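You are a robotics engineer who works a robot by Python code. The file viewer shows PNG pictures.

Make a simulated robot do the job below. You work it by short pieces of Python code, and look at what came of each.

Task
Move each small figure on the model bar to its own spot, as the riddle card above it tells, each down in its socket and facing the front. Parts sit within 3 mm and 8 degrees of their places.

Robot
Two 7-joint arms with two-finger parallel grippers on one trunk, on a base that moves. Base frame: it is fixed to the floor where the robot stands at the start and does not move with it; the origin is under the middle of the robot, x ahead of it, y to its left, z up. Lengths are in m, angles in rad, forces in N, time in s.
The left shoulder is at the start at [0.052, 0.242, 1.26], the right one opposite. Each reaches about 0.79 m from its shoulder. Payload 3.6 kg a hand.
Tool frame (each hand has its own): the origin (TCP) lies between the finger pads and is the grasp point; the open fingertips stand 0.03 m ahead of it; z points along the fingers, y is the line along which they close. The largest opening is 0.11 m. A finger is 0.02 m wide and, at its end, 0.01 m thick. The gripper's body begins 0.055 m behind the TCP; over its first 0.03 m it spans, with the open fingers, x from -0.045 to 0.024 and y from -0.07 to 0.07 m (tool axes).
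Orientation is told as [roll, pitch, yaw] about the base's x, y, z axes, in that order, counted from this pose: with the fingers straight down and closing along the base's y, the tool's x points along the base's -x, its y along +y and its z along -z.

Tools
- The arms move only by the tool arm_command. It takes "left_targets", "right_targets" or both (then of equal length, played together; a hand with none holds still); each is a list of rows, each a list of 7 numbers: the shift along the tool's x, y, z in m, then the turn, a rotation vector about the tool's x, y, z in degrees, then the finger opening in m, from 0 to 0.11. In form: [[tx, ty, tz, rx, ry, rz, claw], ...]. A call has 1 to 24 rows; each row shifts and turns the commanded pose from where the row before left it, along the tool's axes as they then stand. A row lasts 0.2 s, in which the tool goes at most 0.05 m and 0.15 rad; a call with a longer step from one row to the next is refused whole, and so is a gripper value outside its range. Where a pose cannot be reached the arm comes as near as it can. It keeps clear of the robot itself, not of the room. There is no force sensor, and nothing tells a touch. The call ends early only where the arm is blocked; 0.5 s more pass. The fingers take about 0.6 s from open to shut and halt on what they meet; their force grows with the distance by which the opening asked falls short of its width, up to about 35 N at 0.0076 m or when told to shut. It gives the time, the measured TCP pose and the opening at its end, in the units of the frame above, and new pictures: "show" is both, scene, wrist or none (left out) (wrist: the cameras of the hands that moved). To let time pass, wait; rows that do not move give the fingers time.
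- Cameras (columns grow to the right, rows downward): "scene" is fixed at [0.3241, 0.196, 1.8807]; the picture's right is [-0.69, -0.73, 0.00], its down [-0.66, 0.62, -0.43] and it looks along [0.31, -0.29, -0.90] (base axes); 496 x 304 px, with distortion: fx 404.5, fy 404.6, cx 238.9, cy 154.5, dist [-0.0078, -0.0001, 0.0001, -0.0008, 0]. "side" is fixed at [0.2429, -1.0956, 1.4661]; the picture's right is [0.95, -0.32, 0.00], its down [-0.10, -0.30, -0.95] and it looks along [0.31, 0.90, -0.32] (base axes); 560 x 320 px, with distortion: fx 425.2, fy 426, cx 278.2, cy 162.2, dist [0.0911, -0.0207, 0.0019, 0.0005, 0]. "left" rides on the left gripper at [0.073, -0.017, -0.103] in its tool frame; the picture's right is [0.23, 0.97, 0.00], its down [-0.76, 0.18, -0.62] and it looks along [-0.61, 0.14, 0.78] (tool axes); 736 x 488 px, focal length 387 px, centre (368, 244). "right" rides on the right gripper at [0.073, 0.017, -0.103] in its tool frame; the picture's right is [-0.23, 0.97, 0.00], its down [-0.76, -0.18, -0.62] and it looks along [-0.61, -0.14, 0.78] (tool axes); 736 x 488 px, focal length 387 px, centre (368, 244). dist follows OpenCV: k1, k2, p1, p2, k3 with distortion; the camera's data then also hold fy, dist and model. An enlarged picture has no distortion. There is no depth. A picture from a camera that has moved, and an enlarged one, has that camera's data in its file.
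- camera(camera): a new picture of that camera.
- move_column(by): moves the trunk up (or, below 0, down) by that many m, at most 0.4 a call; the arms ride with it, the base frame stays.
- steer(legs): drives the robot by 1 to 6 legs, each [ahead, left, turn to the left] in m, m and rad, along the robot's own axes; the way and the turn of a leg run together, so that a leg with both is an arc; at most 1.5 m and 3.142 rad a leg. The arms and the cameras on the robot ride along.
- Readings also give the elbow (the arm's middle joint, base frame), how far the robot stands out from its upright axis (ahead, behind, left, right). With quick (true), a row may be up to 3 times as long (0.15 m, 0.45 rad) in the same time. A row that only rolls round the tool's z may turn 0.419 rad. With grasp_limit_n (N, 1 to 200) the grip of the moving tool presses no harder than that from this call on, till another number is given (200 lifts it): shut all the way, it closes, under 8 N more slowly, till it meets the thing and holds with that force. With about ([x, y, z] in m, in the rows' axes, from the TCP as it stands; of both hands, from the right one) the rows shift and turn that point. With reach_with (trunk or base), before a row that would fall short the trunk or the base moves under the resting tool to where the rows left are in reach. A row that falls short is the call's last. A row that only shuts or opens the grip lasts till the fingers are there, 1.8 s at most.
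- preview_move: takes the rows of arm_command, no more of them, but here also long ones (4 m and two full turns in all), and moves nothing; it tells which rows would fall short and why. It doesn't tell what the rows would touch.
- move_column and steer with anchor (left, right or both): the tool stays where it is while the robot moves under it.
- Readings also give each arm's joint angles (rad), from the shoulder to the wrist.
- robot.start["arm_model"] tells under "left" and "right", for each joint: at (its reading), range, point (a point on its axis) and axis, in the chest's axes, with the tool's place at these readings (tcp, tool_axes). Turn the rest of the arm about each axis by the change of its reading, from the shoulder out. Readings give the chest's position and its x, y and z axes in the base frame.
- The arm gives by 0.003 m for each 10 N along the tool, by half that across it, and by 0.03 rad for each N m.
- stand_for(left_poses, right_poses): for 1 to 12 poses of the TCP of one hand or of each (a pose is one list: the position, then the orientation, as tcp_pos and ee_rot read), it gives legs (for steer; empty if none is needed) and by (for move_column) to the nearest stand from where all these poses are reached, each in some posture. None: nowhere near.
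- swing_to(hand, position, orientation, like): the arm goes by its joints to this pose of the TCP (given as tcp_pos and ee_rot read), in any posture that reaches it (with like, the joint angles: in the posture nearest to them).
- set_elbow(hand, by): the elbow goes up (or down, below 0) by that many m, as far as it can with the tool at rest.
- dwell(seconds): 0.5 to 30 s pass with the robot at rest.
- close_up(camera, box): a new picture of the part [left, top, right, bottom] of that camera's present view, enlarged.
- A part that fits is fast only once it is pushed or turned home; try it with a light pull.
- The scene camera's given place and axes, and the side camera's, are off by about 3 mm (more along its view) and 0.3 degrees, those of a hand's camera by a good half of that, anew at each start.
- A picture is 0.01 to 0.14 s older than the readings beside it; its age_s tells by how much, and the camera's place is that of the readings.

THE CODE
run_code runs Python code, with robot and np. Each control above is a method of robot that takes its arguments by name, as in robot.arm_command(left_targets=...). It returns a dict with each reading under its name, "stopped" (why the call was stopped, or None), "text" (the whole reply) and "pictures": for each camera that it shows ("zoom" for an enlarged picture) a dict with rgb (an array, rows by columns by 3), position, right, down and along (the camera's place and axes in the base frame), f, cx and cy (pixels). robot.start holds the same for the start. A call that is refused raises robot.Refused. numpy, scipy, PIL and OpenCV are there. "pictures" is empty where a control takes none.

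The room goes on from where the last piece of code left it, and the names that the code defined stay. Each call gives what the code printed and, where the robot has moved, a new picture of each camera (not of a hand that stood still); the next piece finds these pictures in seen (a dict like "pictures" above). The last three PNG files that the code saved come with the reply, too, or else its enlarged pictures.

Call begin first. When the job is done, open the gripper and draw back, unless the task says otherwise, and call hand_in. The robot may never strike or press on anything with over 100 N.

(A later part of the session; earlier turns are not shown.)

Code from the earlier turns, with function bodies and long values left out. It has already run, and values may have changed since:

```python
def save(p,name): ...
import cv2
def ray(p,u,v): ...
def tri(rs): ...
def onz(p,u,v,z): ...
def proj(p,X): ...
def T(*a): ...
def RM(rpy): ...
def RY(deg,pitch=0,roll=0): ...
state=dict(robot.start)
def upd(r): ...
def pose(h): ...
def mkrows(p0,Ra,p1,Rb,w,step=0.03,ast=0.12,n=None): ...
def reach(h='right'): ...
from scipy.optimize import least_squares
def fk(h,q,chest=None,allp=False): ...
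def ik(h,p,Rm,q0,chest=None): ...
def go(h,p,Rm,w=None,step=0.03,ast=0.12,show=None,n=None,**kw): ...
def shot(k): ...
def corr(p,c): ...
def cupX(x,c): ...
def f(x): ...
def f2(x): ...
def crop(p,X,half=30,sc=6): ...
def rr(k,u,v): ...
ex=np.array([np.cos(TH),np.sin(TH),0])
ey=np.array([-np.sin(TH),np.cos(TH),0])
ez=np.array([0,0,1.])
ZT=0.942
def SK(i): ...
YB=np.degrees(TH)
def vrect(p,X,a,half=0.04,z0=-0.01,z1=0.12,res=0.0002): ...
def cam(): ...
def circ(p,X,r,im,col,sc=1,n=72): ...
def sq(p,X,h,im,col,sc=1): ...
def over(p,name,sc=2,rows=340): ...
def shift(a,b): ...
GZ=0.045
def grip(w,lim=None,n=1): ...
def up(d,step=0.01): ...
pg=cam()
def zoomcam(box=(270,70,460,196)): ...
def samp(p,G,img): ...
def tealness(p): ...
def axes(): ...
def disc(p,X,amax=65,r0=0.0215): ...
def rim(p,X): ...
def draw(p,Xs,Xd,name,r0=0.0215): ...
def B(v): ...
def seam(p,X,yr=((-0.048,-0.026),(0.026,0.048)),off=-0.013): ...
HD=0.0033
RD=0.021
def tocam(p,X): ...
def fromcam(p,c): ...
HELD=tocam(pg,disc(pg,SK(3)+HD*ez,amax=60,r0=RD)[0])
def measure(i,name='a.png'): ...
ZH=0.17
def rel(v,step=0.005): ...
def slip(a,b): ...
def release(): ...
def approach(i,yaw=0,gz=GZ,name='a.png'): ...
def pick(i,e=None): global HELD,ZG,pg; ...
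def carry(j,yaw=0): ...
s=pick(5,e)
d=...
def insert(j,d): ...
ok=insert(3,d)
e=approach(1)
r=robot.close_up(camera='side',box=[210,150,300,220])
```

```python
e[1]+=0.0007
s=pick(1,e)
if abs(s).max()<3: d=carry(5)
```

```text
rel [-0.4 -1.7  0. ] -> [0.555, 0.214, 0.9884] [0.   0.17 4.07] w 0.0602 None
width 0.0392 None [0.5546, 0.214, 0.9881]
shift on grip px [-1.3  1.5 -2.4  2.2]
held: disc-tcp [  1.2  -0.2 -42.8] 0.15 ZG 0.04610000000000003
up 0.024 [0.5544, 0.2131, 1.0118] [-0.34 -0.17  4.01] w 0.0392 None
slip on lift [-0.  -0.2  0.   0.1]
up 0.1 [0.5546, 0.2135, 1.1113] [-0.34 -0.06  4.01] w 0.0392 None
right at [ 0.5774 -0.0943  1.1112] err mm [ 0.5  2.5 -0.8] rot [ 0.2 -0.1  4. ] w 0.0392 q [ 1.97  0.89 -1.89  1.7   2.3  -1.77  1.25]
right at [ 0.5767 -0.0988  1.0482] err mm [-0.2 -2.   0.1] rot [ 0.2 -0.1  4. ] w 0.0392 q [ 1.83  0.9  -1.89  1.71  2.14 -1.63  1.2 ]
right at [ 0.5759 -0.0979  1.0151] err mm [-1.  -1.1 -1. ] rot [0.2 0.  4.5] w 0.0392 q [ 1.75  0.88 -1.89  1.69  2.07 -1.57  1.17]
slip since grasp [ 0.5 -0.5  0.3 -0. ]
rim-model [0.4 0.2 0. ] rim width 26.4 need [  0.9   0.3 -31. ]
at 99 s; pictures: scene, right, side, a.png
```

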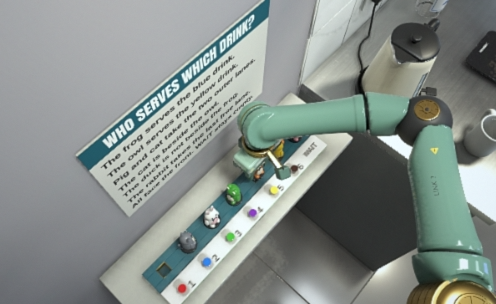

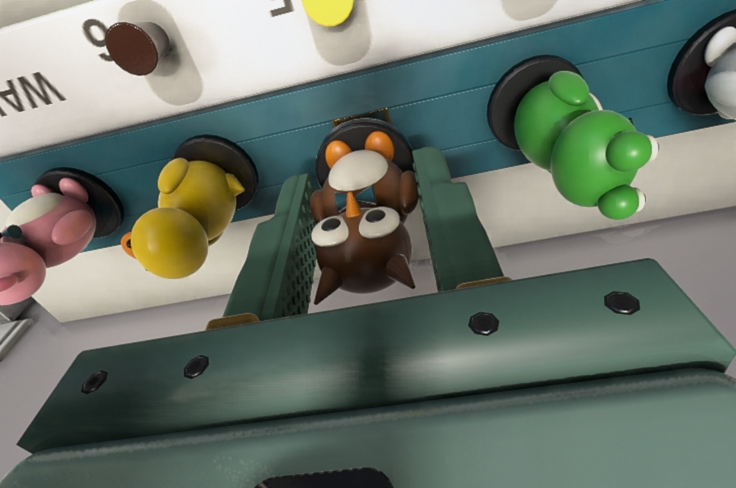

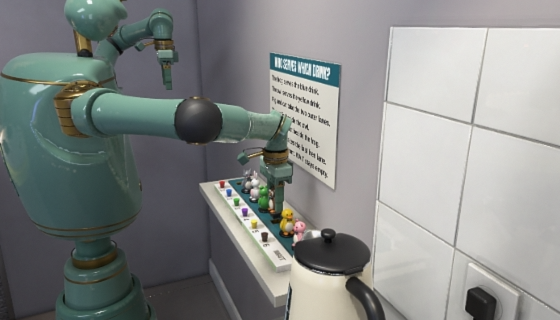

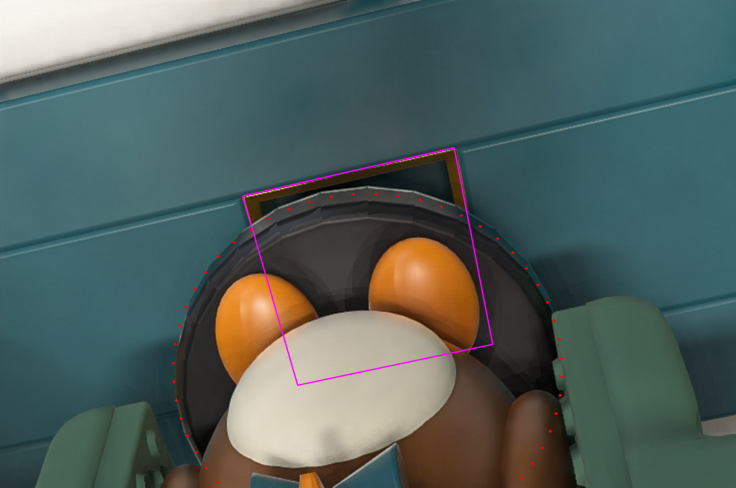

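```python
def insert(j,d):
    p0=cam()
    rel([d[0],d[1],-0.003]); d,_=measure(j,None)
    if np.hypot(*d[:2])>0.0025: print('not aligned'); return False
    rel([d[0],d[1],-0.005])
    z=pose('right')[0][2]; rel([0,0,ZT+ZG+0.007-z],0.004); p=cam(); s=slip(p0,p); print('slip',s)
    if abs(s).max()>3: over(p,'a.png'); return False
    z=pose('right')[0][2]; rel([0,0,ZT+ZG-0.0007-z],0.003); p=cam(); s=slip(p0,p); print('slip',s)
    over(p,'a.png'); return abs(s).max()<4 and pose('right')[0][2]<ZT+ZG+0.003
ok=insert(5,d); print(ok)
r=robot.close_up(camera='side',box=[235,180,325,245]); save(r['pictures']['zoom'],'c.png')
```

```text
rel [ 0.9  0.3 -3. ] -> [0.5776, -0.0958, 1.0125] [0.17 0.11 4.47] w 0.0392 None
rim-model [0.2 0.7 0. ] rim width 26.3 need [ -0.5  -0.4 -27.7]
rel [-0.5 -0.4 -5. ] -> [0.5763, -0.0981, 1.009] [0.06 0.   4.47] w 0.0392 None
rel [  0.    0.  -13.9] -> [0.5765, -0.097, 0.9945] [ 0.06 -0.11  4.47] w 0.0392 None
slip [-0.   0.2 -0.  -0.1]
rel [ 0.   0.  -7.1] -> [0.5763, -0.0964, 0.9882] [-0.34  0.29  4.53] w 0.0392 None
slip [-0.1  0.4 -0.1 -0.4]
True
at 102 s; pictures: scene, right, side, a.png, c.png
```

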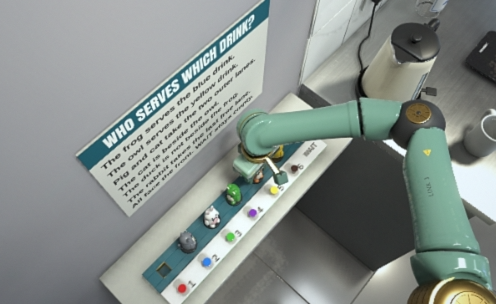

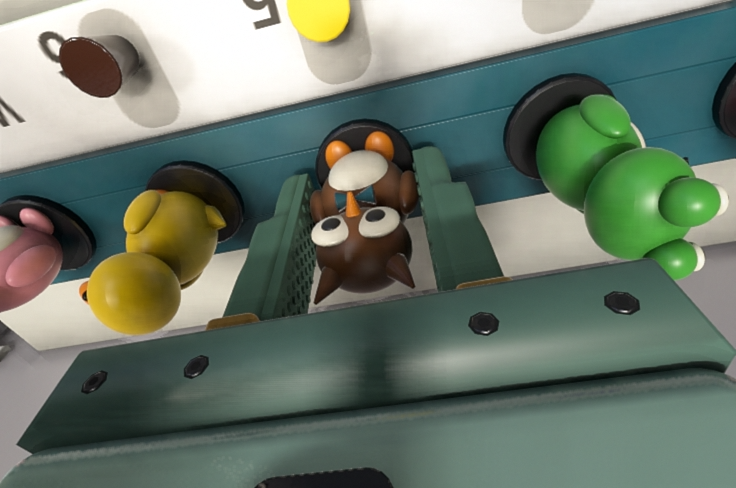

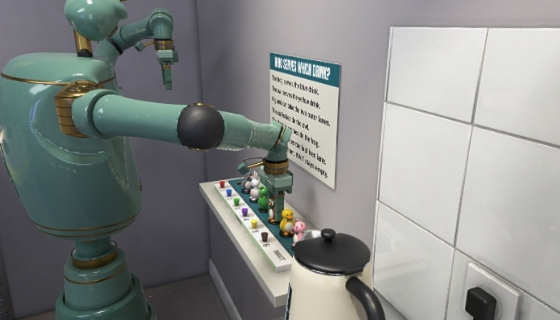

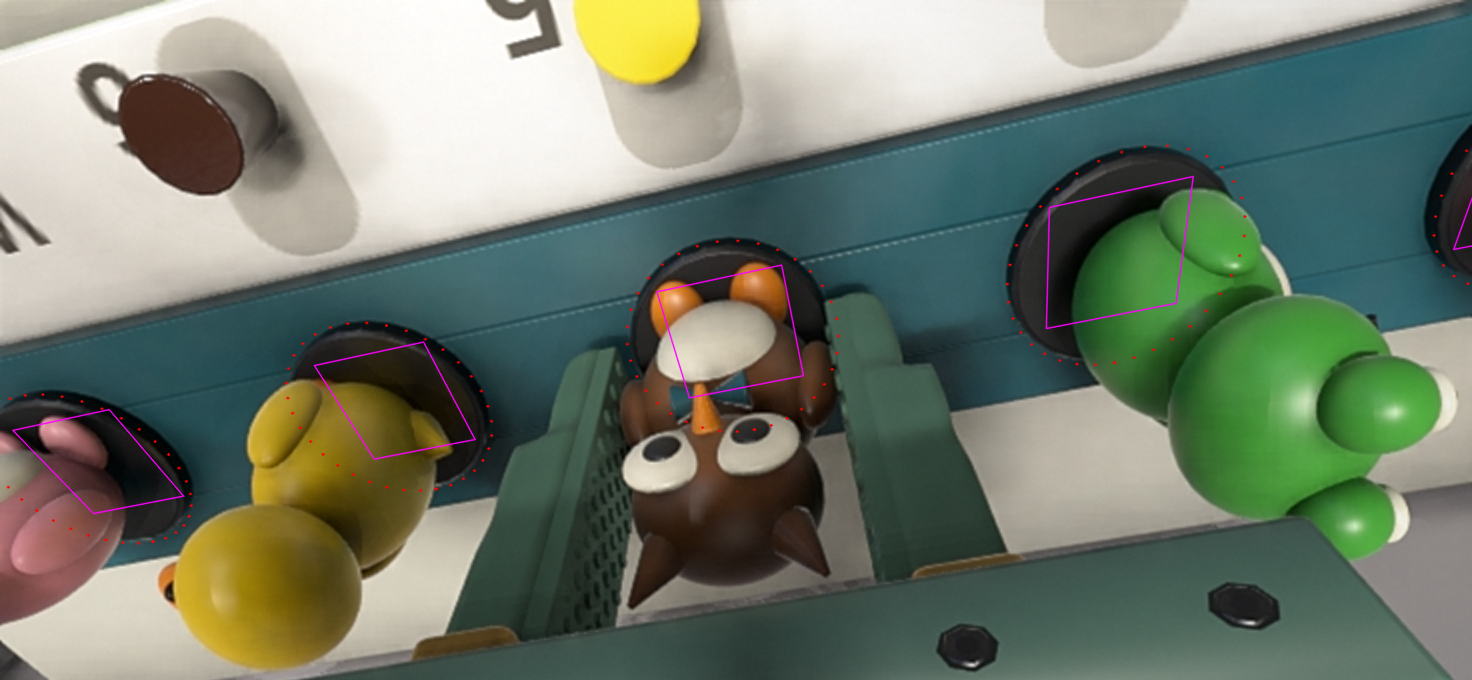

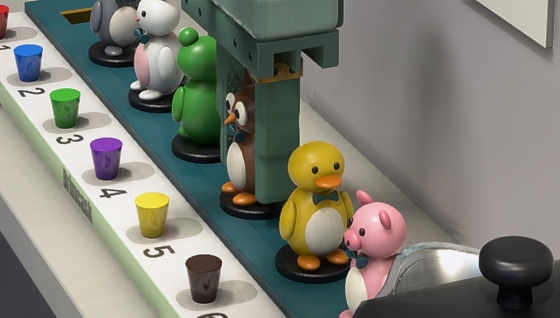

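```python
release()
e=approach(7)
r=robot.close_up(camera='side',box=[235,180,325,245]); save(r['pictures']['zoom'],'c.png')
```

```text
width 0.0601 None [0.5762, -0.0978, 0.9863]
drop on release px [2.5 1.6 2.8 1.8]
up 0.04 [0.5747, -0.0971, 1.0268] [-0.23  0.29  4.53] w 0.0601 None
up 0.07 [0.5758, -0.0968, 1.0961] [-0.34  0.29  4.53] w 0.0601 None
right at [ 0.5887 -0.2526  1.0966] err mm [ 0.5 -0.2 -0.4] rot [ 0.2 -0.1  4.1] w 0.0601 q [ 1.86  1.1  -1.81  1.43  2.26 -1.86  0.83]
right at [ 0.5882 -0.2527  1.0415] err mm [ 0.  -0.3 -0.5] rot [ 0.2 -0.1  4.1] w 0.0601 q [ 1.78  1.1  -1.82  1.44  2.17 -1.72  0.78]
right at [ 0.5868 -0.2515  0.9884] err mm [-1.4  0.9  1.4] rot [-0.4  0.1  4. ] w 0.0601 q [ 1.66  1.08 -1.82  1.42  2.07 -1.58  0.73]
disc-tcp [  0.4  -0.5 -43.1] 0.18
at 109 s; pictures: scene, right, side, a.png, c.png
```

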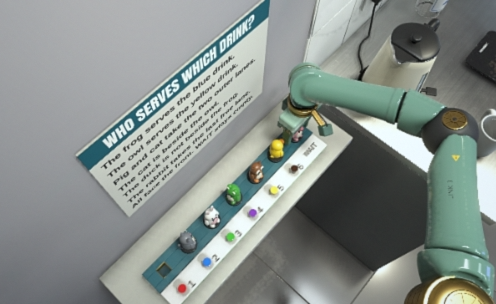

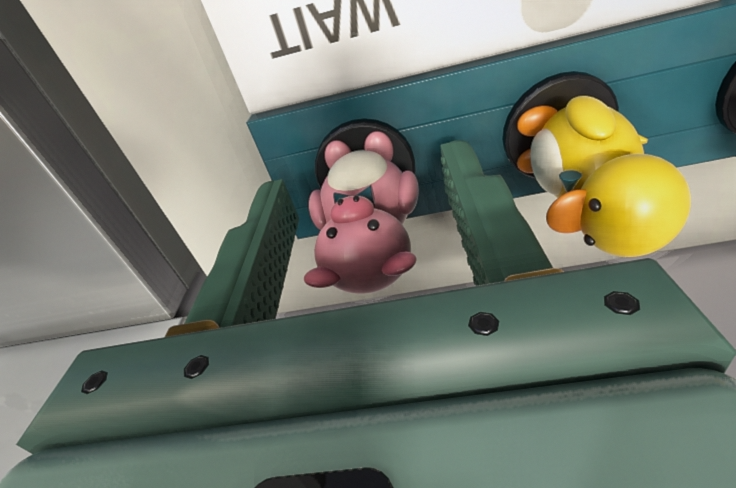

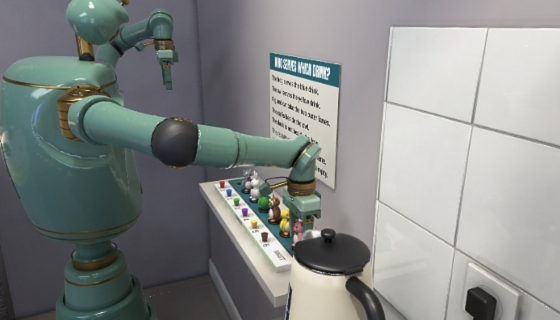

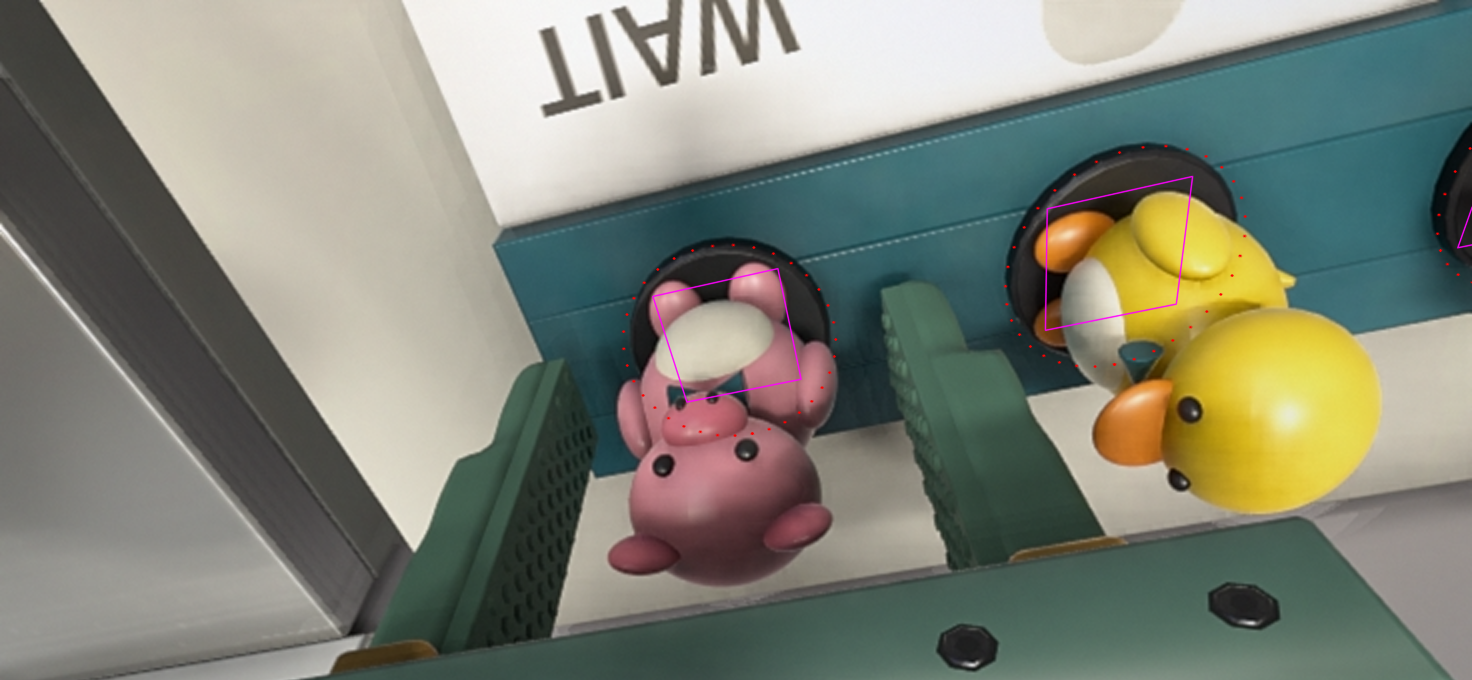

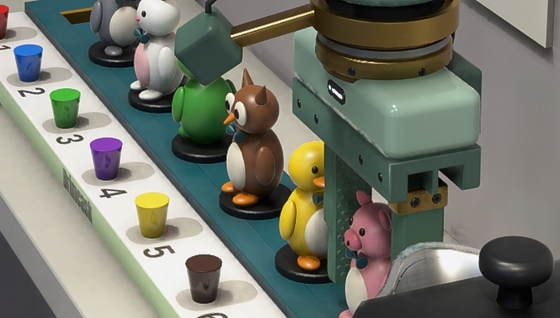

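```python
s=pick(7,e)
if abs(s).max()<3: d=carry(1)
```

```text
width 0.0392 None [0.5875, -0.2536, 0.9887]
shift on grip px [ 0.5 -0.   1.4  0. ]
held: disc-tcp [  1.4   0.3 -43.4] 0.18 ZG 0.046700000000000075
up 0.024 [0.5864, -0.252, 1.0113] [-0.11 -0.11  4.01] w 0.039 None
slip on lift [ 0.1 -0.4 -0.1 -0.3]
up 0.1 [0.5881, -0.2527, 1.1122] [-0.11 -0.11  4.01] w 0.039 None
right at [0.554  0.2142 1.1116] err mm [-0.4 -0.2 -0.4] rot [0.1 0.5 4.5] w 0.039 q [ 1.9   0.09 -1.79  1.42  2.38 -1.7   1.72]
right at [0.5543 0.2147 1.0484] err mm [-0.1  0.3 -0.3] rot [-0.1 -0.2  4. ] w 0.039 q [ 1.79  0.08 -1.84  1.43  2.21 -1.6   1.71]
right at [0.5557 0.2145 1.0155] err mm [ 1.3  0.1 -1.2] rot [-0.1 -0.2  4. ] w 0.039 q [ 1.72  0.08 -1.86  1.41  2.14 -1.55  1.69]
slip since grasp [-0.2 -0.5 -0.6 -1.1]
rim-model [ 0.8 -1.6  0. ] rim width 26.4 need [ -0.5   0.2 -31.6]
at 120 s; pictures: scene, right, side, a.png
```

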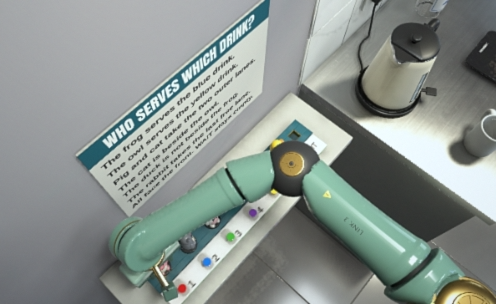

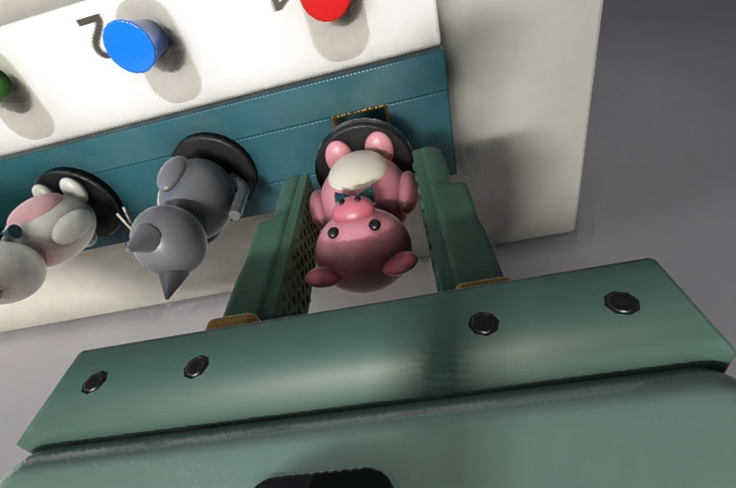

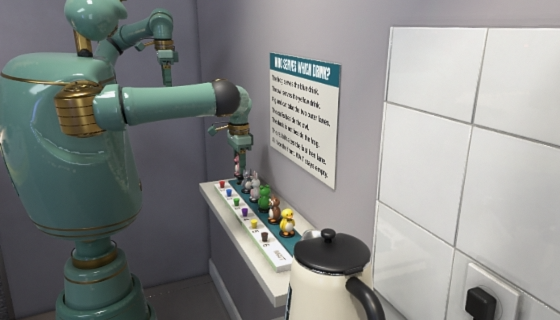

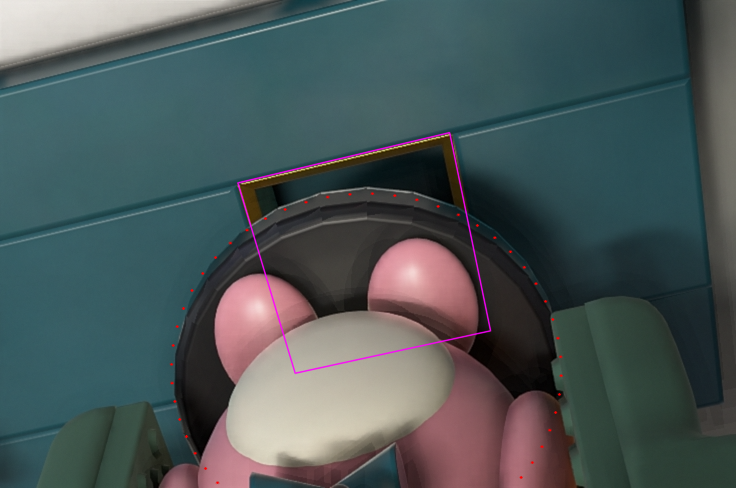

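```python
ok=insert(1,d); print(ok)
if ok:
    release()
    go('right',SK(6)-0.04*ex+[0,0,0.165],RY(YB+90),ast=0.12)
    r=robot.close_up(camera='side',box=[215,90,365,250]); save(r['pictures']['zoom'],'b.png')
    r=robot.close_up(camera='scene',box=[220,70,360,200]); save(r['pictures']['zoom'],'c.png')
    for k in range(3): pass
print('wall dist at lanes',[(np.array([0.6555,0.1967,0])-SK(i))@ex for i in(2,6)],(np.array([0.6849,-0.221,0])-SK(6))@ex)
```

```text
rel [-0.5  0.2 -3. ] -> [0.5555, 0.2145, 1.0136] [-0.11 -0.17  3.95] w 0.039 None
rim-model [-0.8 -0.2  0. ] rim width 26.2 need [ -0.2   0.1 -27.1]
rel [-0.2  0.1 -5. ] -> [0.5531, 0.2141, 1.0088] [-0.11 -0.17  3.95] w 0.039 None
rel [  0.    0.  -13.1] -> [0.5534, 0.2154, 0.9958] [-0.11 -0.17  3.95] w 0.039 None
slip [ 0.   0.   0.  -0.2]
rel [ 0.   0.  -7.8] -> [0.554, 0.2142, 0.9884] [-0.11 -0.29  3.95] w 0.039 None
slip [-0.   0.1 -0.  -0.3]
True
width 0.0601 None [0.5525, 0.2142, 0.9874]
drop on release px [-0.2  0.4 -0.2  1.1]
up 0.04 [0.5542, 0.2151, 1.0284] [-0.11 -0.29  3.95] w 0.0601 None
up 0.07 [0.5533, 0.2148, 1.0986] [-0.11 -0.17  3.95] w 0.0601 None
right at [ 0.5433 -0.1789  1.1055] err mm [ 0.6 -1.4 -1.5] rot [ 0.1 -0.5 94.1] w 0.0601 q [ 1.64  1.15 -1.44  1.78  2.3  -2.07 -0.32]
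wall dist at lanes [np.float64(0.0995503494963263), np.float64(0.09955034949632638)] 0.09871476318533948
at 129 s; pictures: scene, right, side, a.png, b.png, c.png
```

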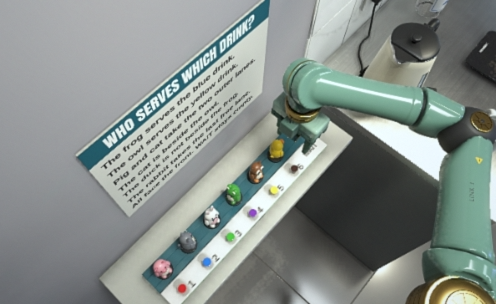

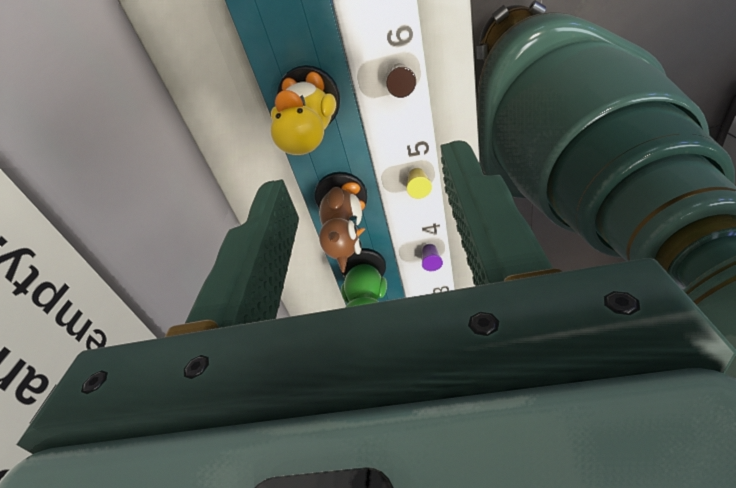

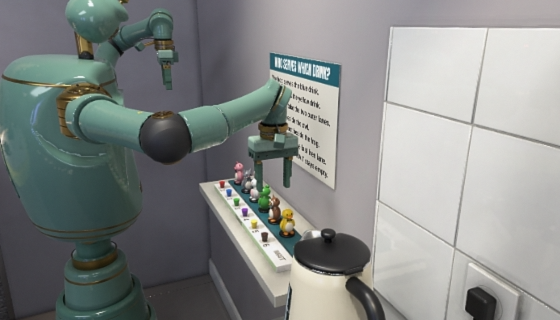

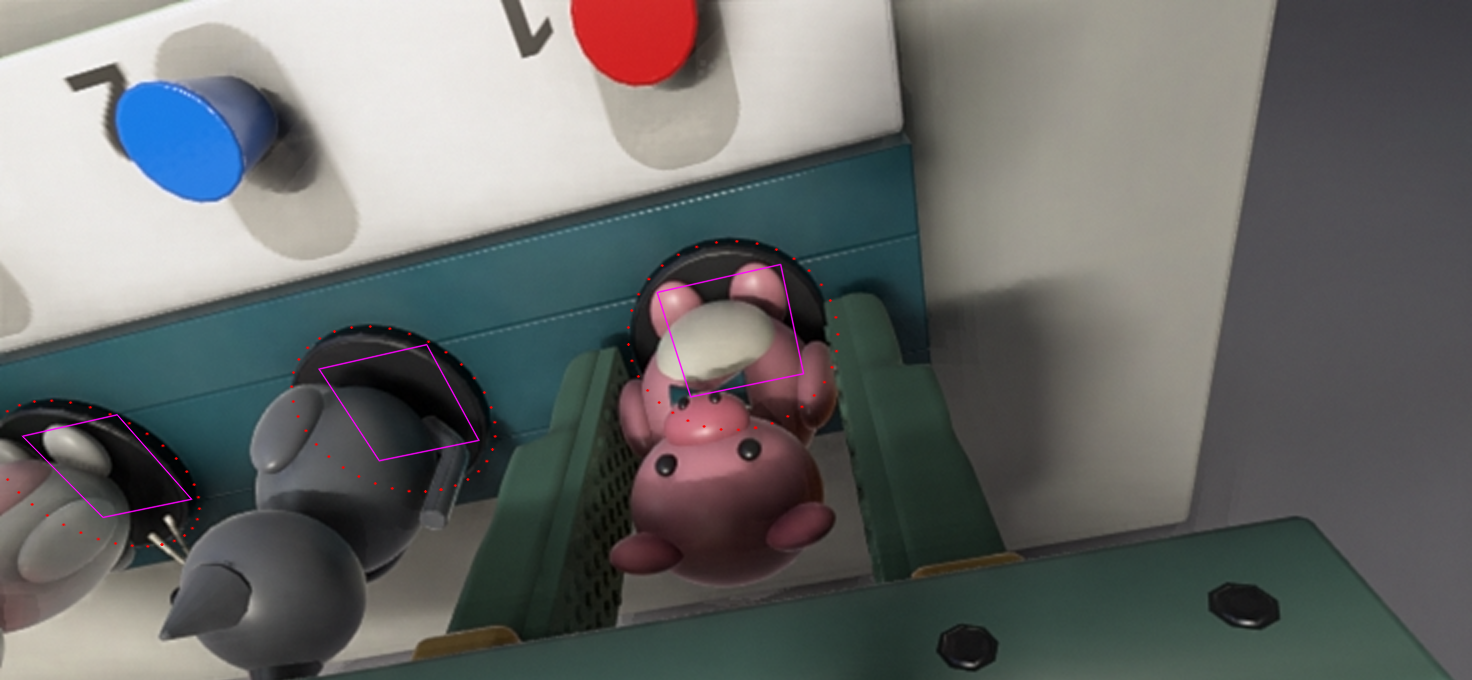

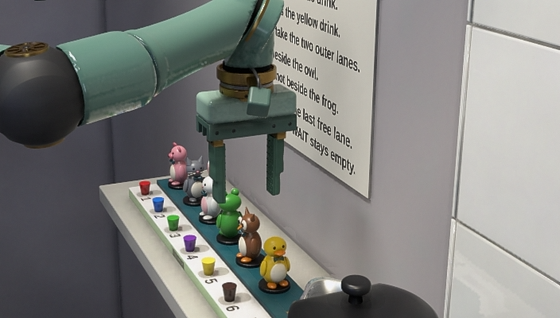

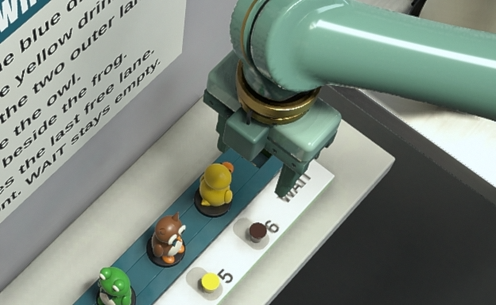

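```python
e=approach(6,yaw=90)
r=robot.close_up(camera='side',box=[235,150,345,245]); save(r['pictures']['zoom'],'c.png')
```

```text
right at [ 0.5816 -0.174   1.0949] err mm [-1.   0.6 -2.1] rot [-0.2  0.2 94.1] w 0.0601 q [ 1.62  1.03 -1.44  1.61  2.24 -2.06 -0.37]
right at [ 0.5833 -0.1746  1.0422] err mm [0.7 0.  0.2] rot [ 0.3 -0.1 94.1] w 0.0601 q [ 1.49  1.02 -1.42  1.59  2.11 -1.92 -0.46]
right at [ 0.5828 -0.1744  0.9882] err mm [0.2 0.2 1.2] rot [ 0.1  0.2 94.1] w 0.0601 q [ 1.37  1.01 -1.42  1.57  1.97 -1.78 -0.54]
disc-tcp [ -0.6  -0.  -42.9] 1.64
at 133 s; pictures: scene, right, side, a.png, c.png
```

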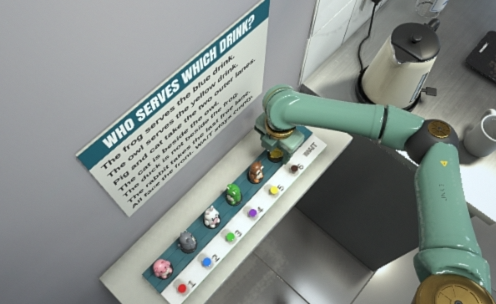

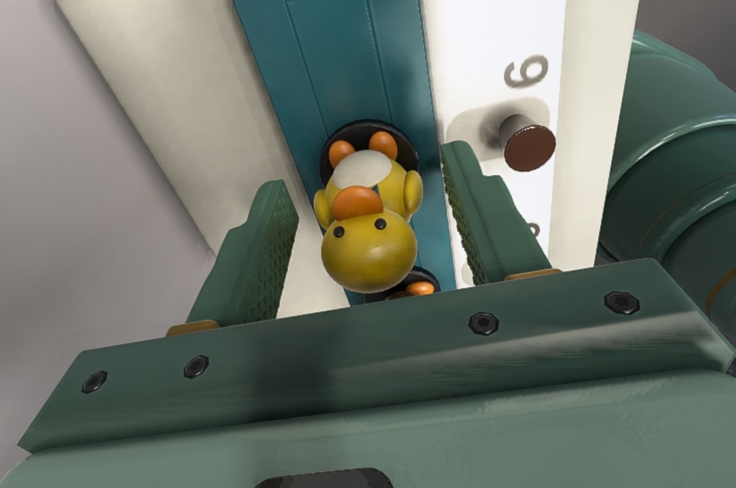

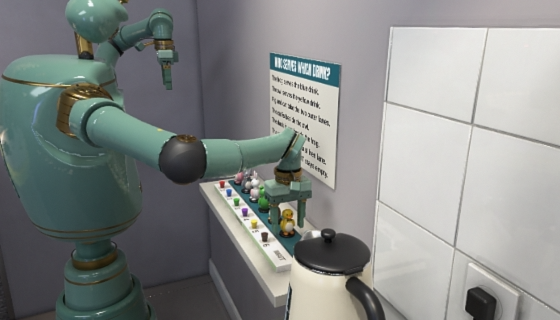

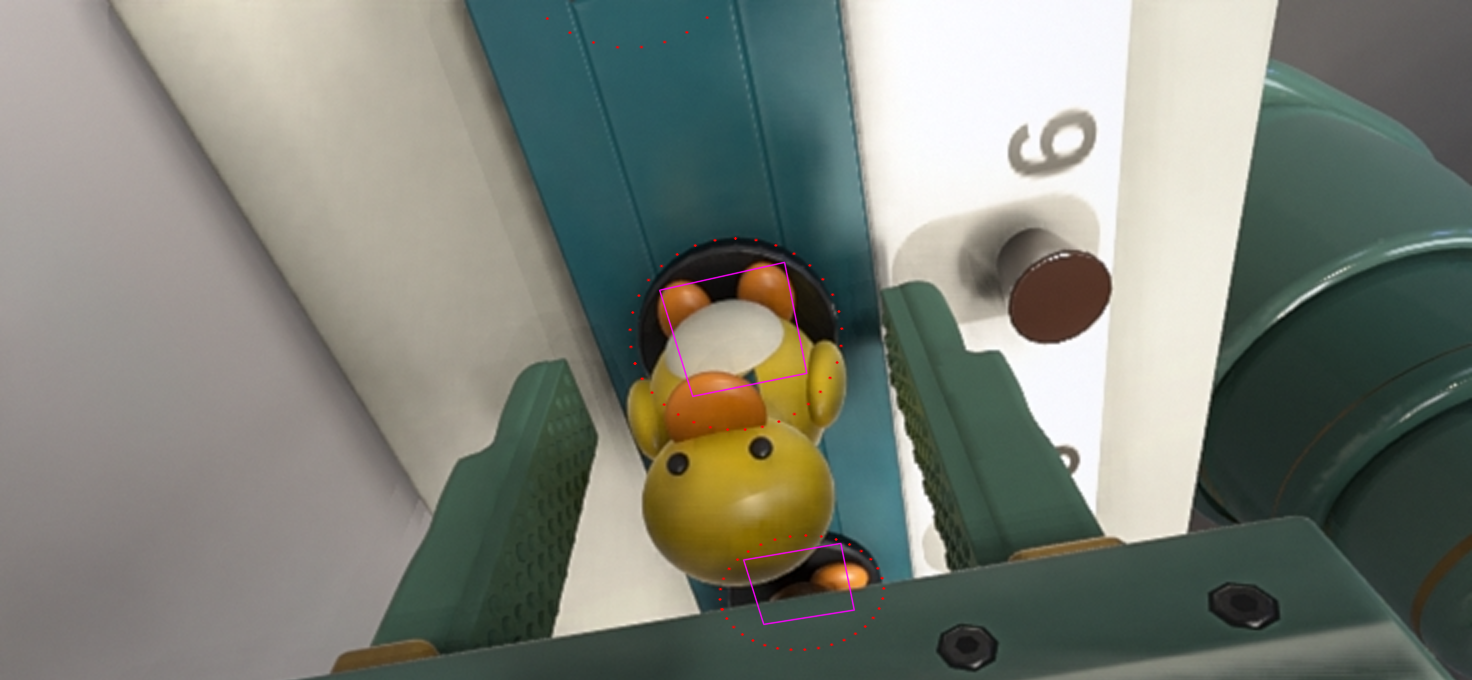

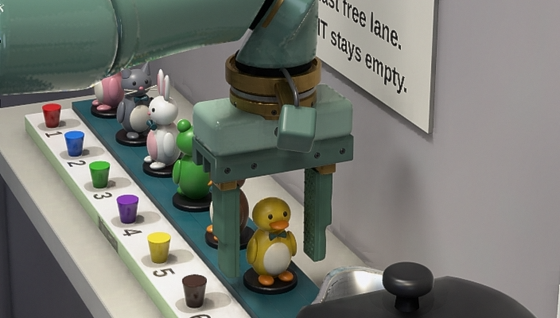

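```python
def disc(p,X,amax=65,r0=0.0215):
    a,b=axes(); tl=np.clip(tealness(p),0.03,None); rs=np.arange(0.0175,0.0265,0.0001); ang=np.radians(np.arange(-amax,amax+1,3))
    D=-np.cos(ang)[:,None]*a+np.sin(ang)[:,None]*b
    Pf=samp(p,X+D[:,None,:]*rs[None,:,None],tl); g=cv2.GaussianBlur(np.gradient(Pf,axis=1),(7,1),1.5)
    e=rs[g.argmax(1)]; pts=np.c_[-np.cos(ang)*e,np.sin(ang)*e]
    s=least_squares(lambda c:(np.linalg.norm(pts-c,axis=1)-r0)*1000,[0,0],loss='cauchy',f_scale=0.2)
    return X+s.x[0]*a+s.x[1]*b,np.median(abs(s.fun)),0
p=cam(); t=pose('right')[0]; X,res,_=disc(p,SK(6)+HD*ez,amax=60,r0=RD); e=X-t; print(B(e),res)
rel([e[0],e[1],0])
p=cam(); t=pose('right')[0]; X,res,_=disc(p,SK(6)+HD*ez,amax=60,r0=RD); e=X-t; print(B(e),res)
draw(zoomcam(),None,X,'a.png',RD);
```

```text
[ -0.8   0.  -42.9] 0.08256273034965358
rel [-0.8  0.   0. ] -> [0.5827, -0.1751, 0.9884] [ 0.    0.17 94.14] w 0.0601 None
[ -1.    0.1 -43.1] 0.09865040675507974
at 133 s; pictures: scene, side, a.png
```

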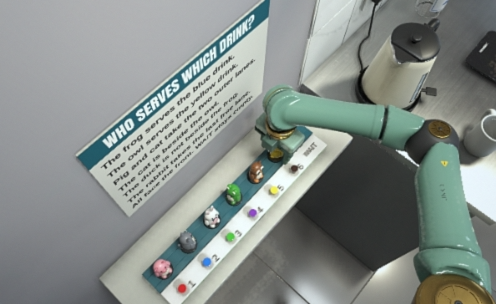

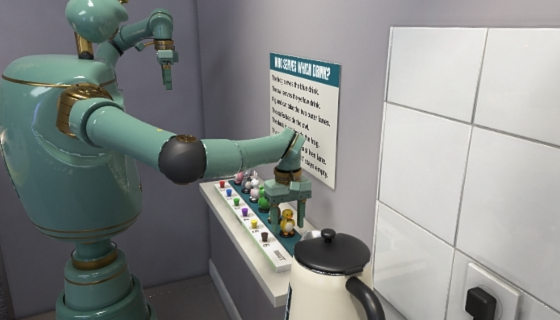

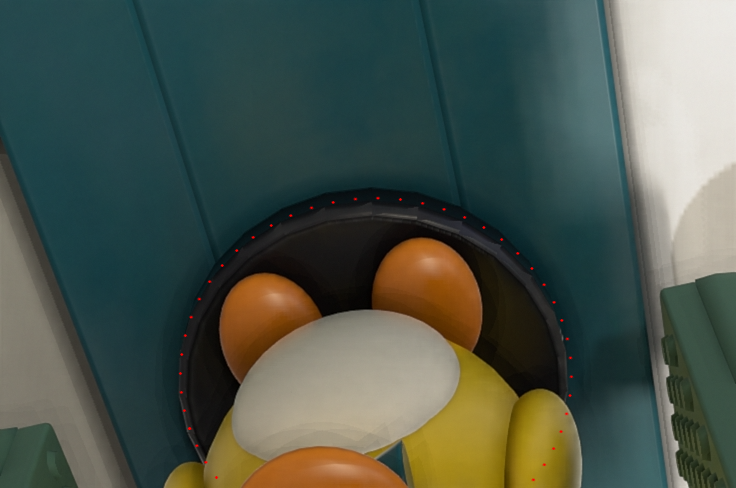

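```python
s=pick(6,e*1.01)
if abs(s).max()<3: d=carry(7)
```

```text
rel [-1.   0.1  0. ] -> [0.5824, -0.1748, 0.9887] [ 0.    0.17 94.14] w 0.0601 None
width 0.039 None [0.5829, -0.1748, 0.9889]
shift on grip px [ 1.3 -2.3  1.  -2. ]
held: disc-tcp [ -1.2   0.4 -43.6] 0.05 ZG 0.04690000000000005
up 0.024 [0.582, -0.1736, 1.013] [-0.4  -0.06 94.08] w 0.039 None
slip on lift [-0.  -0.9 -0.3 -0.1]
up 0.1 [0.5807, -0.1753, 1.1133] [-0.4  -0.06 94.31] w 0.039 None
right at [ 0.5899 -0.2525  1.1108] err mm [ 1.7 -0.1 -1.2] rot [-0.1  0.   4.2] w 0.039 q [ 1.78  1.1  -1.61  1.43  2.28 -2.01  0.93]
right at [ 0.5886 -0.2507  1.0498] err mm [0.4 1.7 0.9] rot [-0.1  0.1  4.2] w 0.039 q [ 1.63  1.11 -1.61  1.44  2.14 -1.83  0.84]
right at [ 0.5872 -0.2518  1.0161] err mm [-1.   0.6 -0.8] rot [-0.1  0.1  4.2] w 0.039 q [ 1.56  1.1  -1.62  1.42  2.07 -1.72  0.78]
slip since grasp [-1.6 -0.3 -2.  -1. ]
rim-model [-0.4  0.6  0. ] rim width 26.3 need [  1.5  -0.5 -29.1]
at 143 s; pictures: scene, right, side, a.png
```

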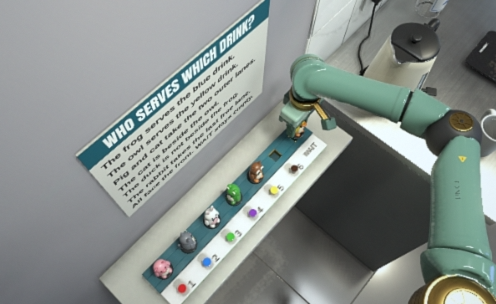

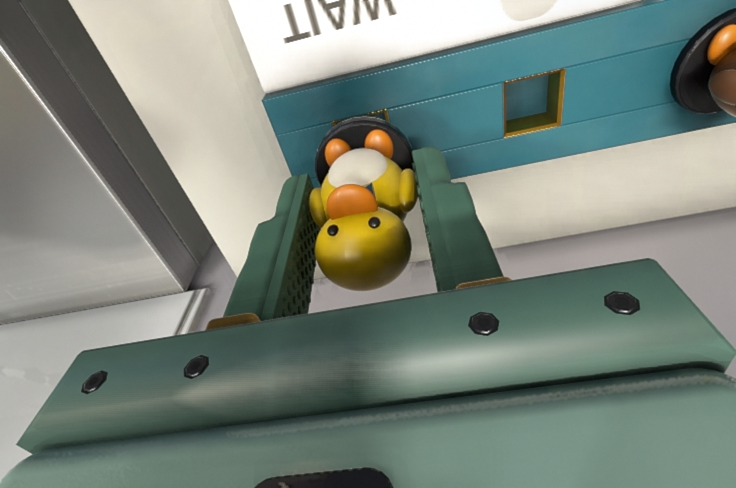

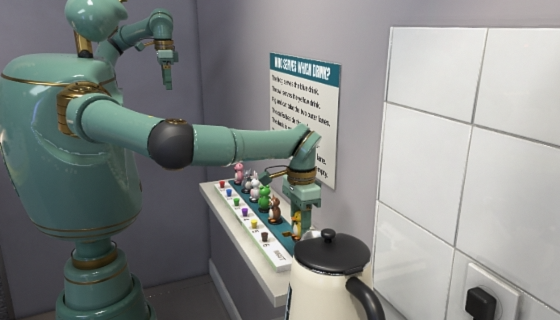

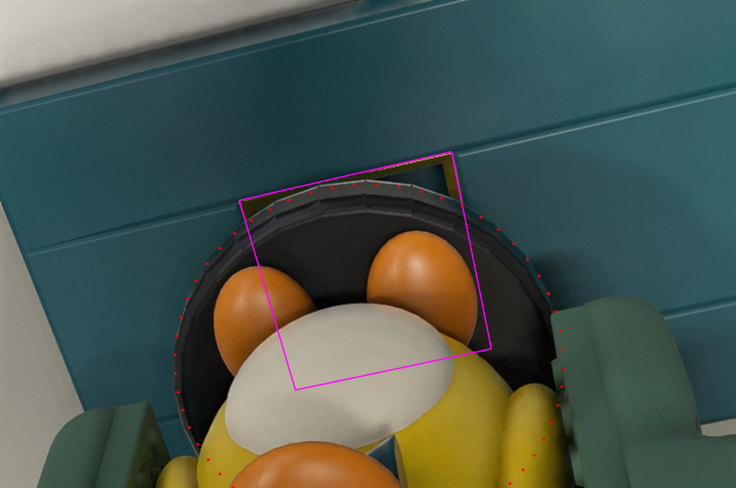

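```python
HELD=HELD+tocam(pz0:=cam(),pz0['position']+0.0004*ex)
ok=insert(7,d-0.0004*ex); print(ok)
r=robot.close_up(camera='side',box=[255,190,335,250]); save(r['pictures']['zoom'],'c.png')
```

```text
rel [ 1.1 -0.5 -3. ] -> [0.5884, -0.2526, 1.0137] [-0.11  0.11  4.18] w 0.039 None
rim-model [ 0.4 -0.1  0. ] rim width 26.4 need [  0.1   0.4 -26.8]
rel [ 0.1  0.4 -5. ] -> [0.5882, -0.2527, 1.0076] [-0.11  0.06  4.18] w 0.039 None
rel [  0.    0.  -11.7] -> [0.5875, -0.2516, 0.9961] [-0.11  0.06  4.18] w 0.039 None
slip [0.1 0.3 0.  0. ]
rel [ 0.   0.  -7.9] -> [0.588, -0.251, 0.9892] [-0.11  0.06  4.18] w 0.039 None
slip [-0.   0.5 -0.   0. ]
True
at 146 s; pictures: scene, right, side, a.png, c.png
```

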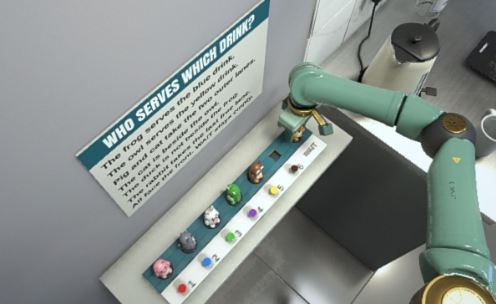

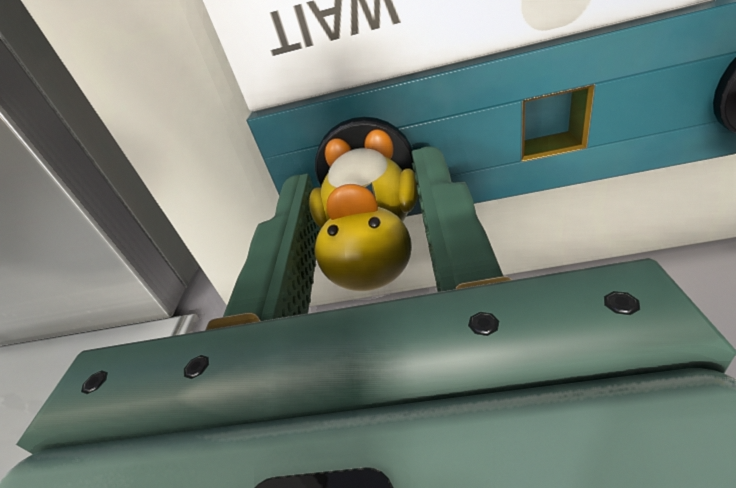

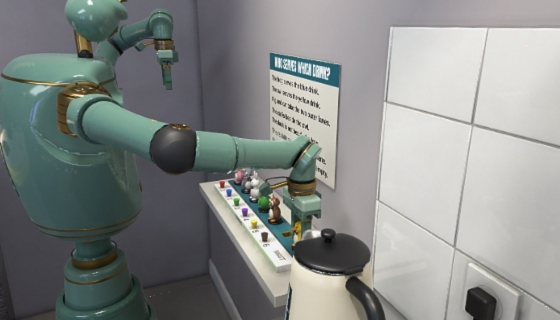

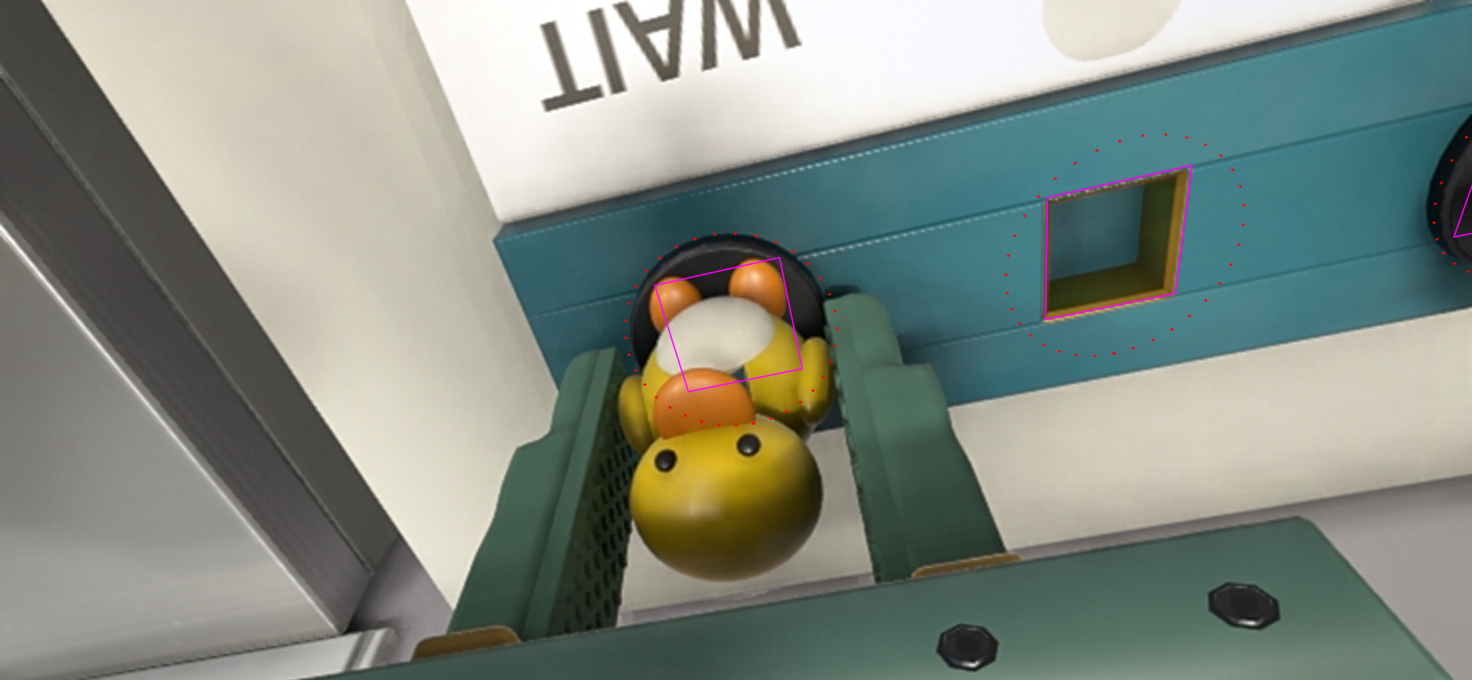

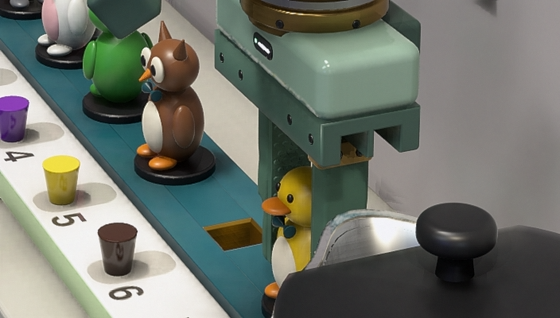

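```python
release()
go('right',SK(2)+[0,0,0.16],RY(YB+90),ast=0.12)
go('right',SK(2)+[0,0,0.085],RY(YB+90),step=0.02)
r=robot.close_up(camera='side',box=[205,120,315,230]); save(r['pictures']['zoom'],'b.png')
over(cam(),'a.png')
```

```text
width 0.0601 None [0.5889, -0.2515, 0.988]
drop on release px [ 2.3 -0.5  3.  -0.8]
up 0.04 [0.5879, -0.2522, 1.0275] [-0.11  0.06  4.18] w 0.0601 None
up 0.07 [0.5877, -0.2512, 1.0983] [-0.11  0.06  4.3 ] w 0.0601 None
right at [0.5631 0.1355 1.1035] err mm [ 3.1 -1.1  1.5] rot [ 0.2  0.  94. ] w 0.0601 q [ 1.69  0.34 -1.5   1.59  2.27 -2.02  0.28]
right at [0.5597 0.1372 1.0282] err mm [-0.3  0.6  1.2] rot [-0.2 -0.3 93.9] w 0.0601 q [ 1.49  0.35 -1.5   1.6   2.04 -1.93  0.24]
at 154 s; pictures: scene, right, side, b.png, a.png
```

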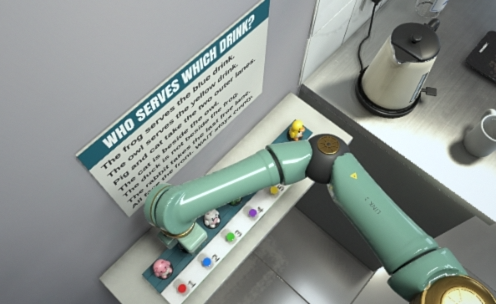

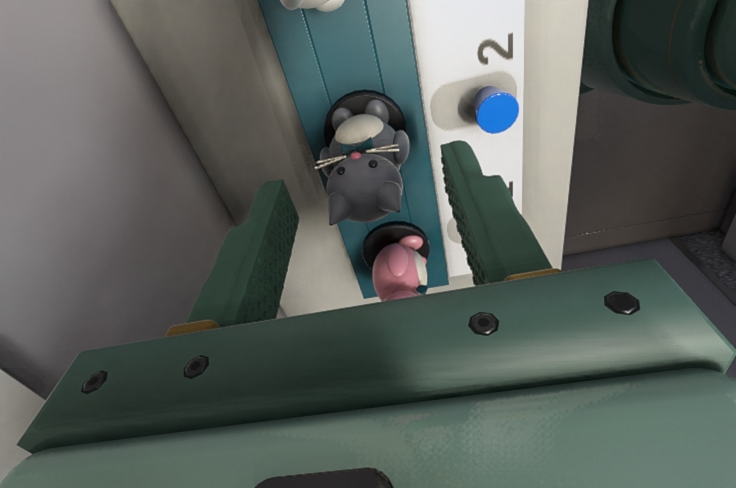

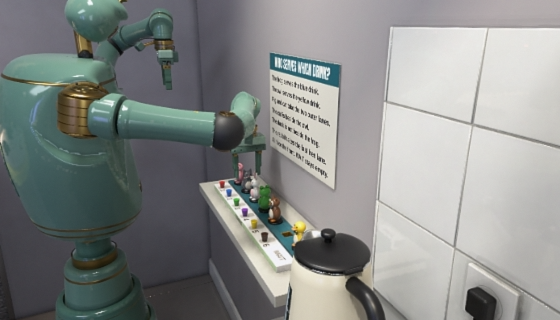

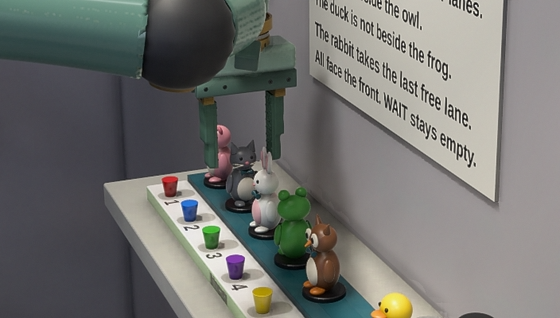

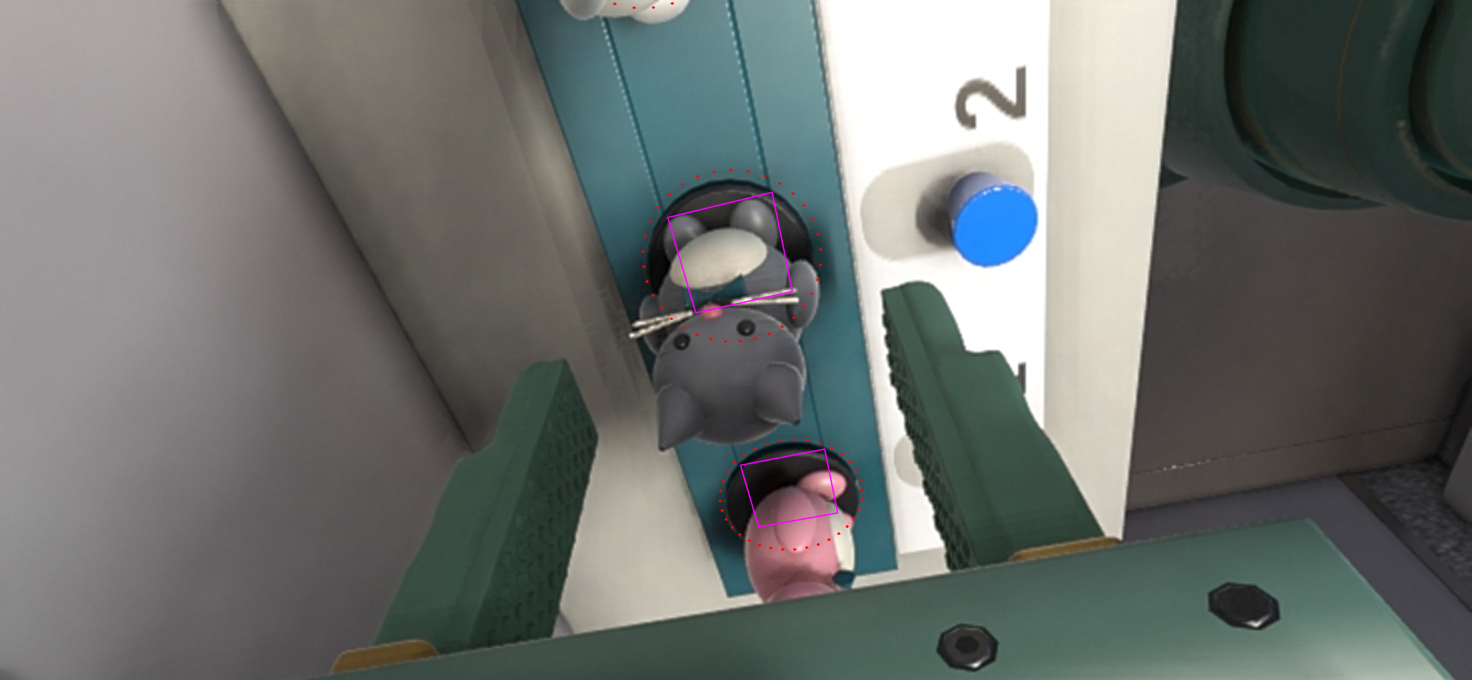

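```python
def offs(i):
    p=cam(); t=pose('right')[0]; X,res,_=disc(p,SK(i)+HD*ez,amax=60,r0=RD); print('disc-tcp',B(X-t),round(res,2),'elbow',state['right_elbow']); over(p,'a.png'); return X-t
go('right',SK(2)+0.001*ey+[0,0,GZ],RY(YB+90),step=0.012)
e=offs(2)
r=robot.close_up(camera='side',box=[205,130,315,230]); save(r['pictures']['zoom'],'b.png')
```

```text
right at [0.5598 0.1366 0.9847] err mm [-0.2 -1.  -2.3] rot [ 0.2  0.3 94.3] w 0.0601 q [ 1.41  0.32 -1.51  1.56  1.94 -1.88  0.18]
disc-tcp [  1.    0.7 -39.4] 0.07 elbow [0.4376, -0.1225, 1.1893]
at 155 s; pictures: scene, right, side, a.png, b.png
```

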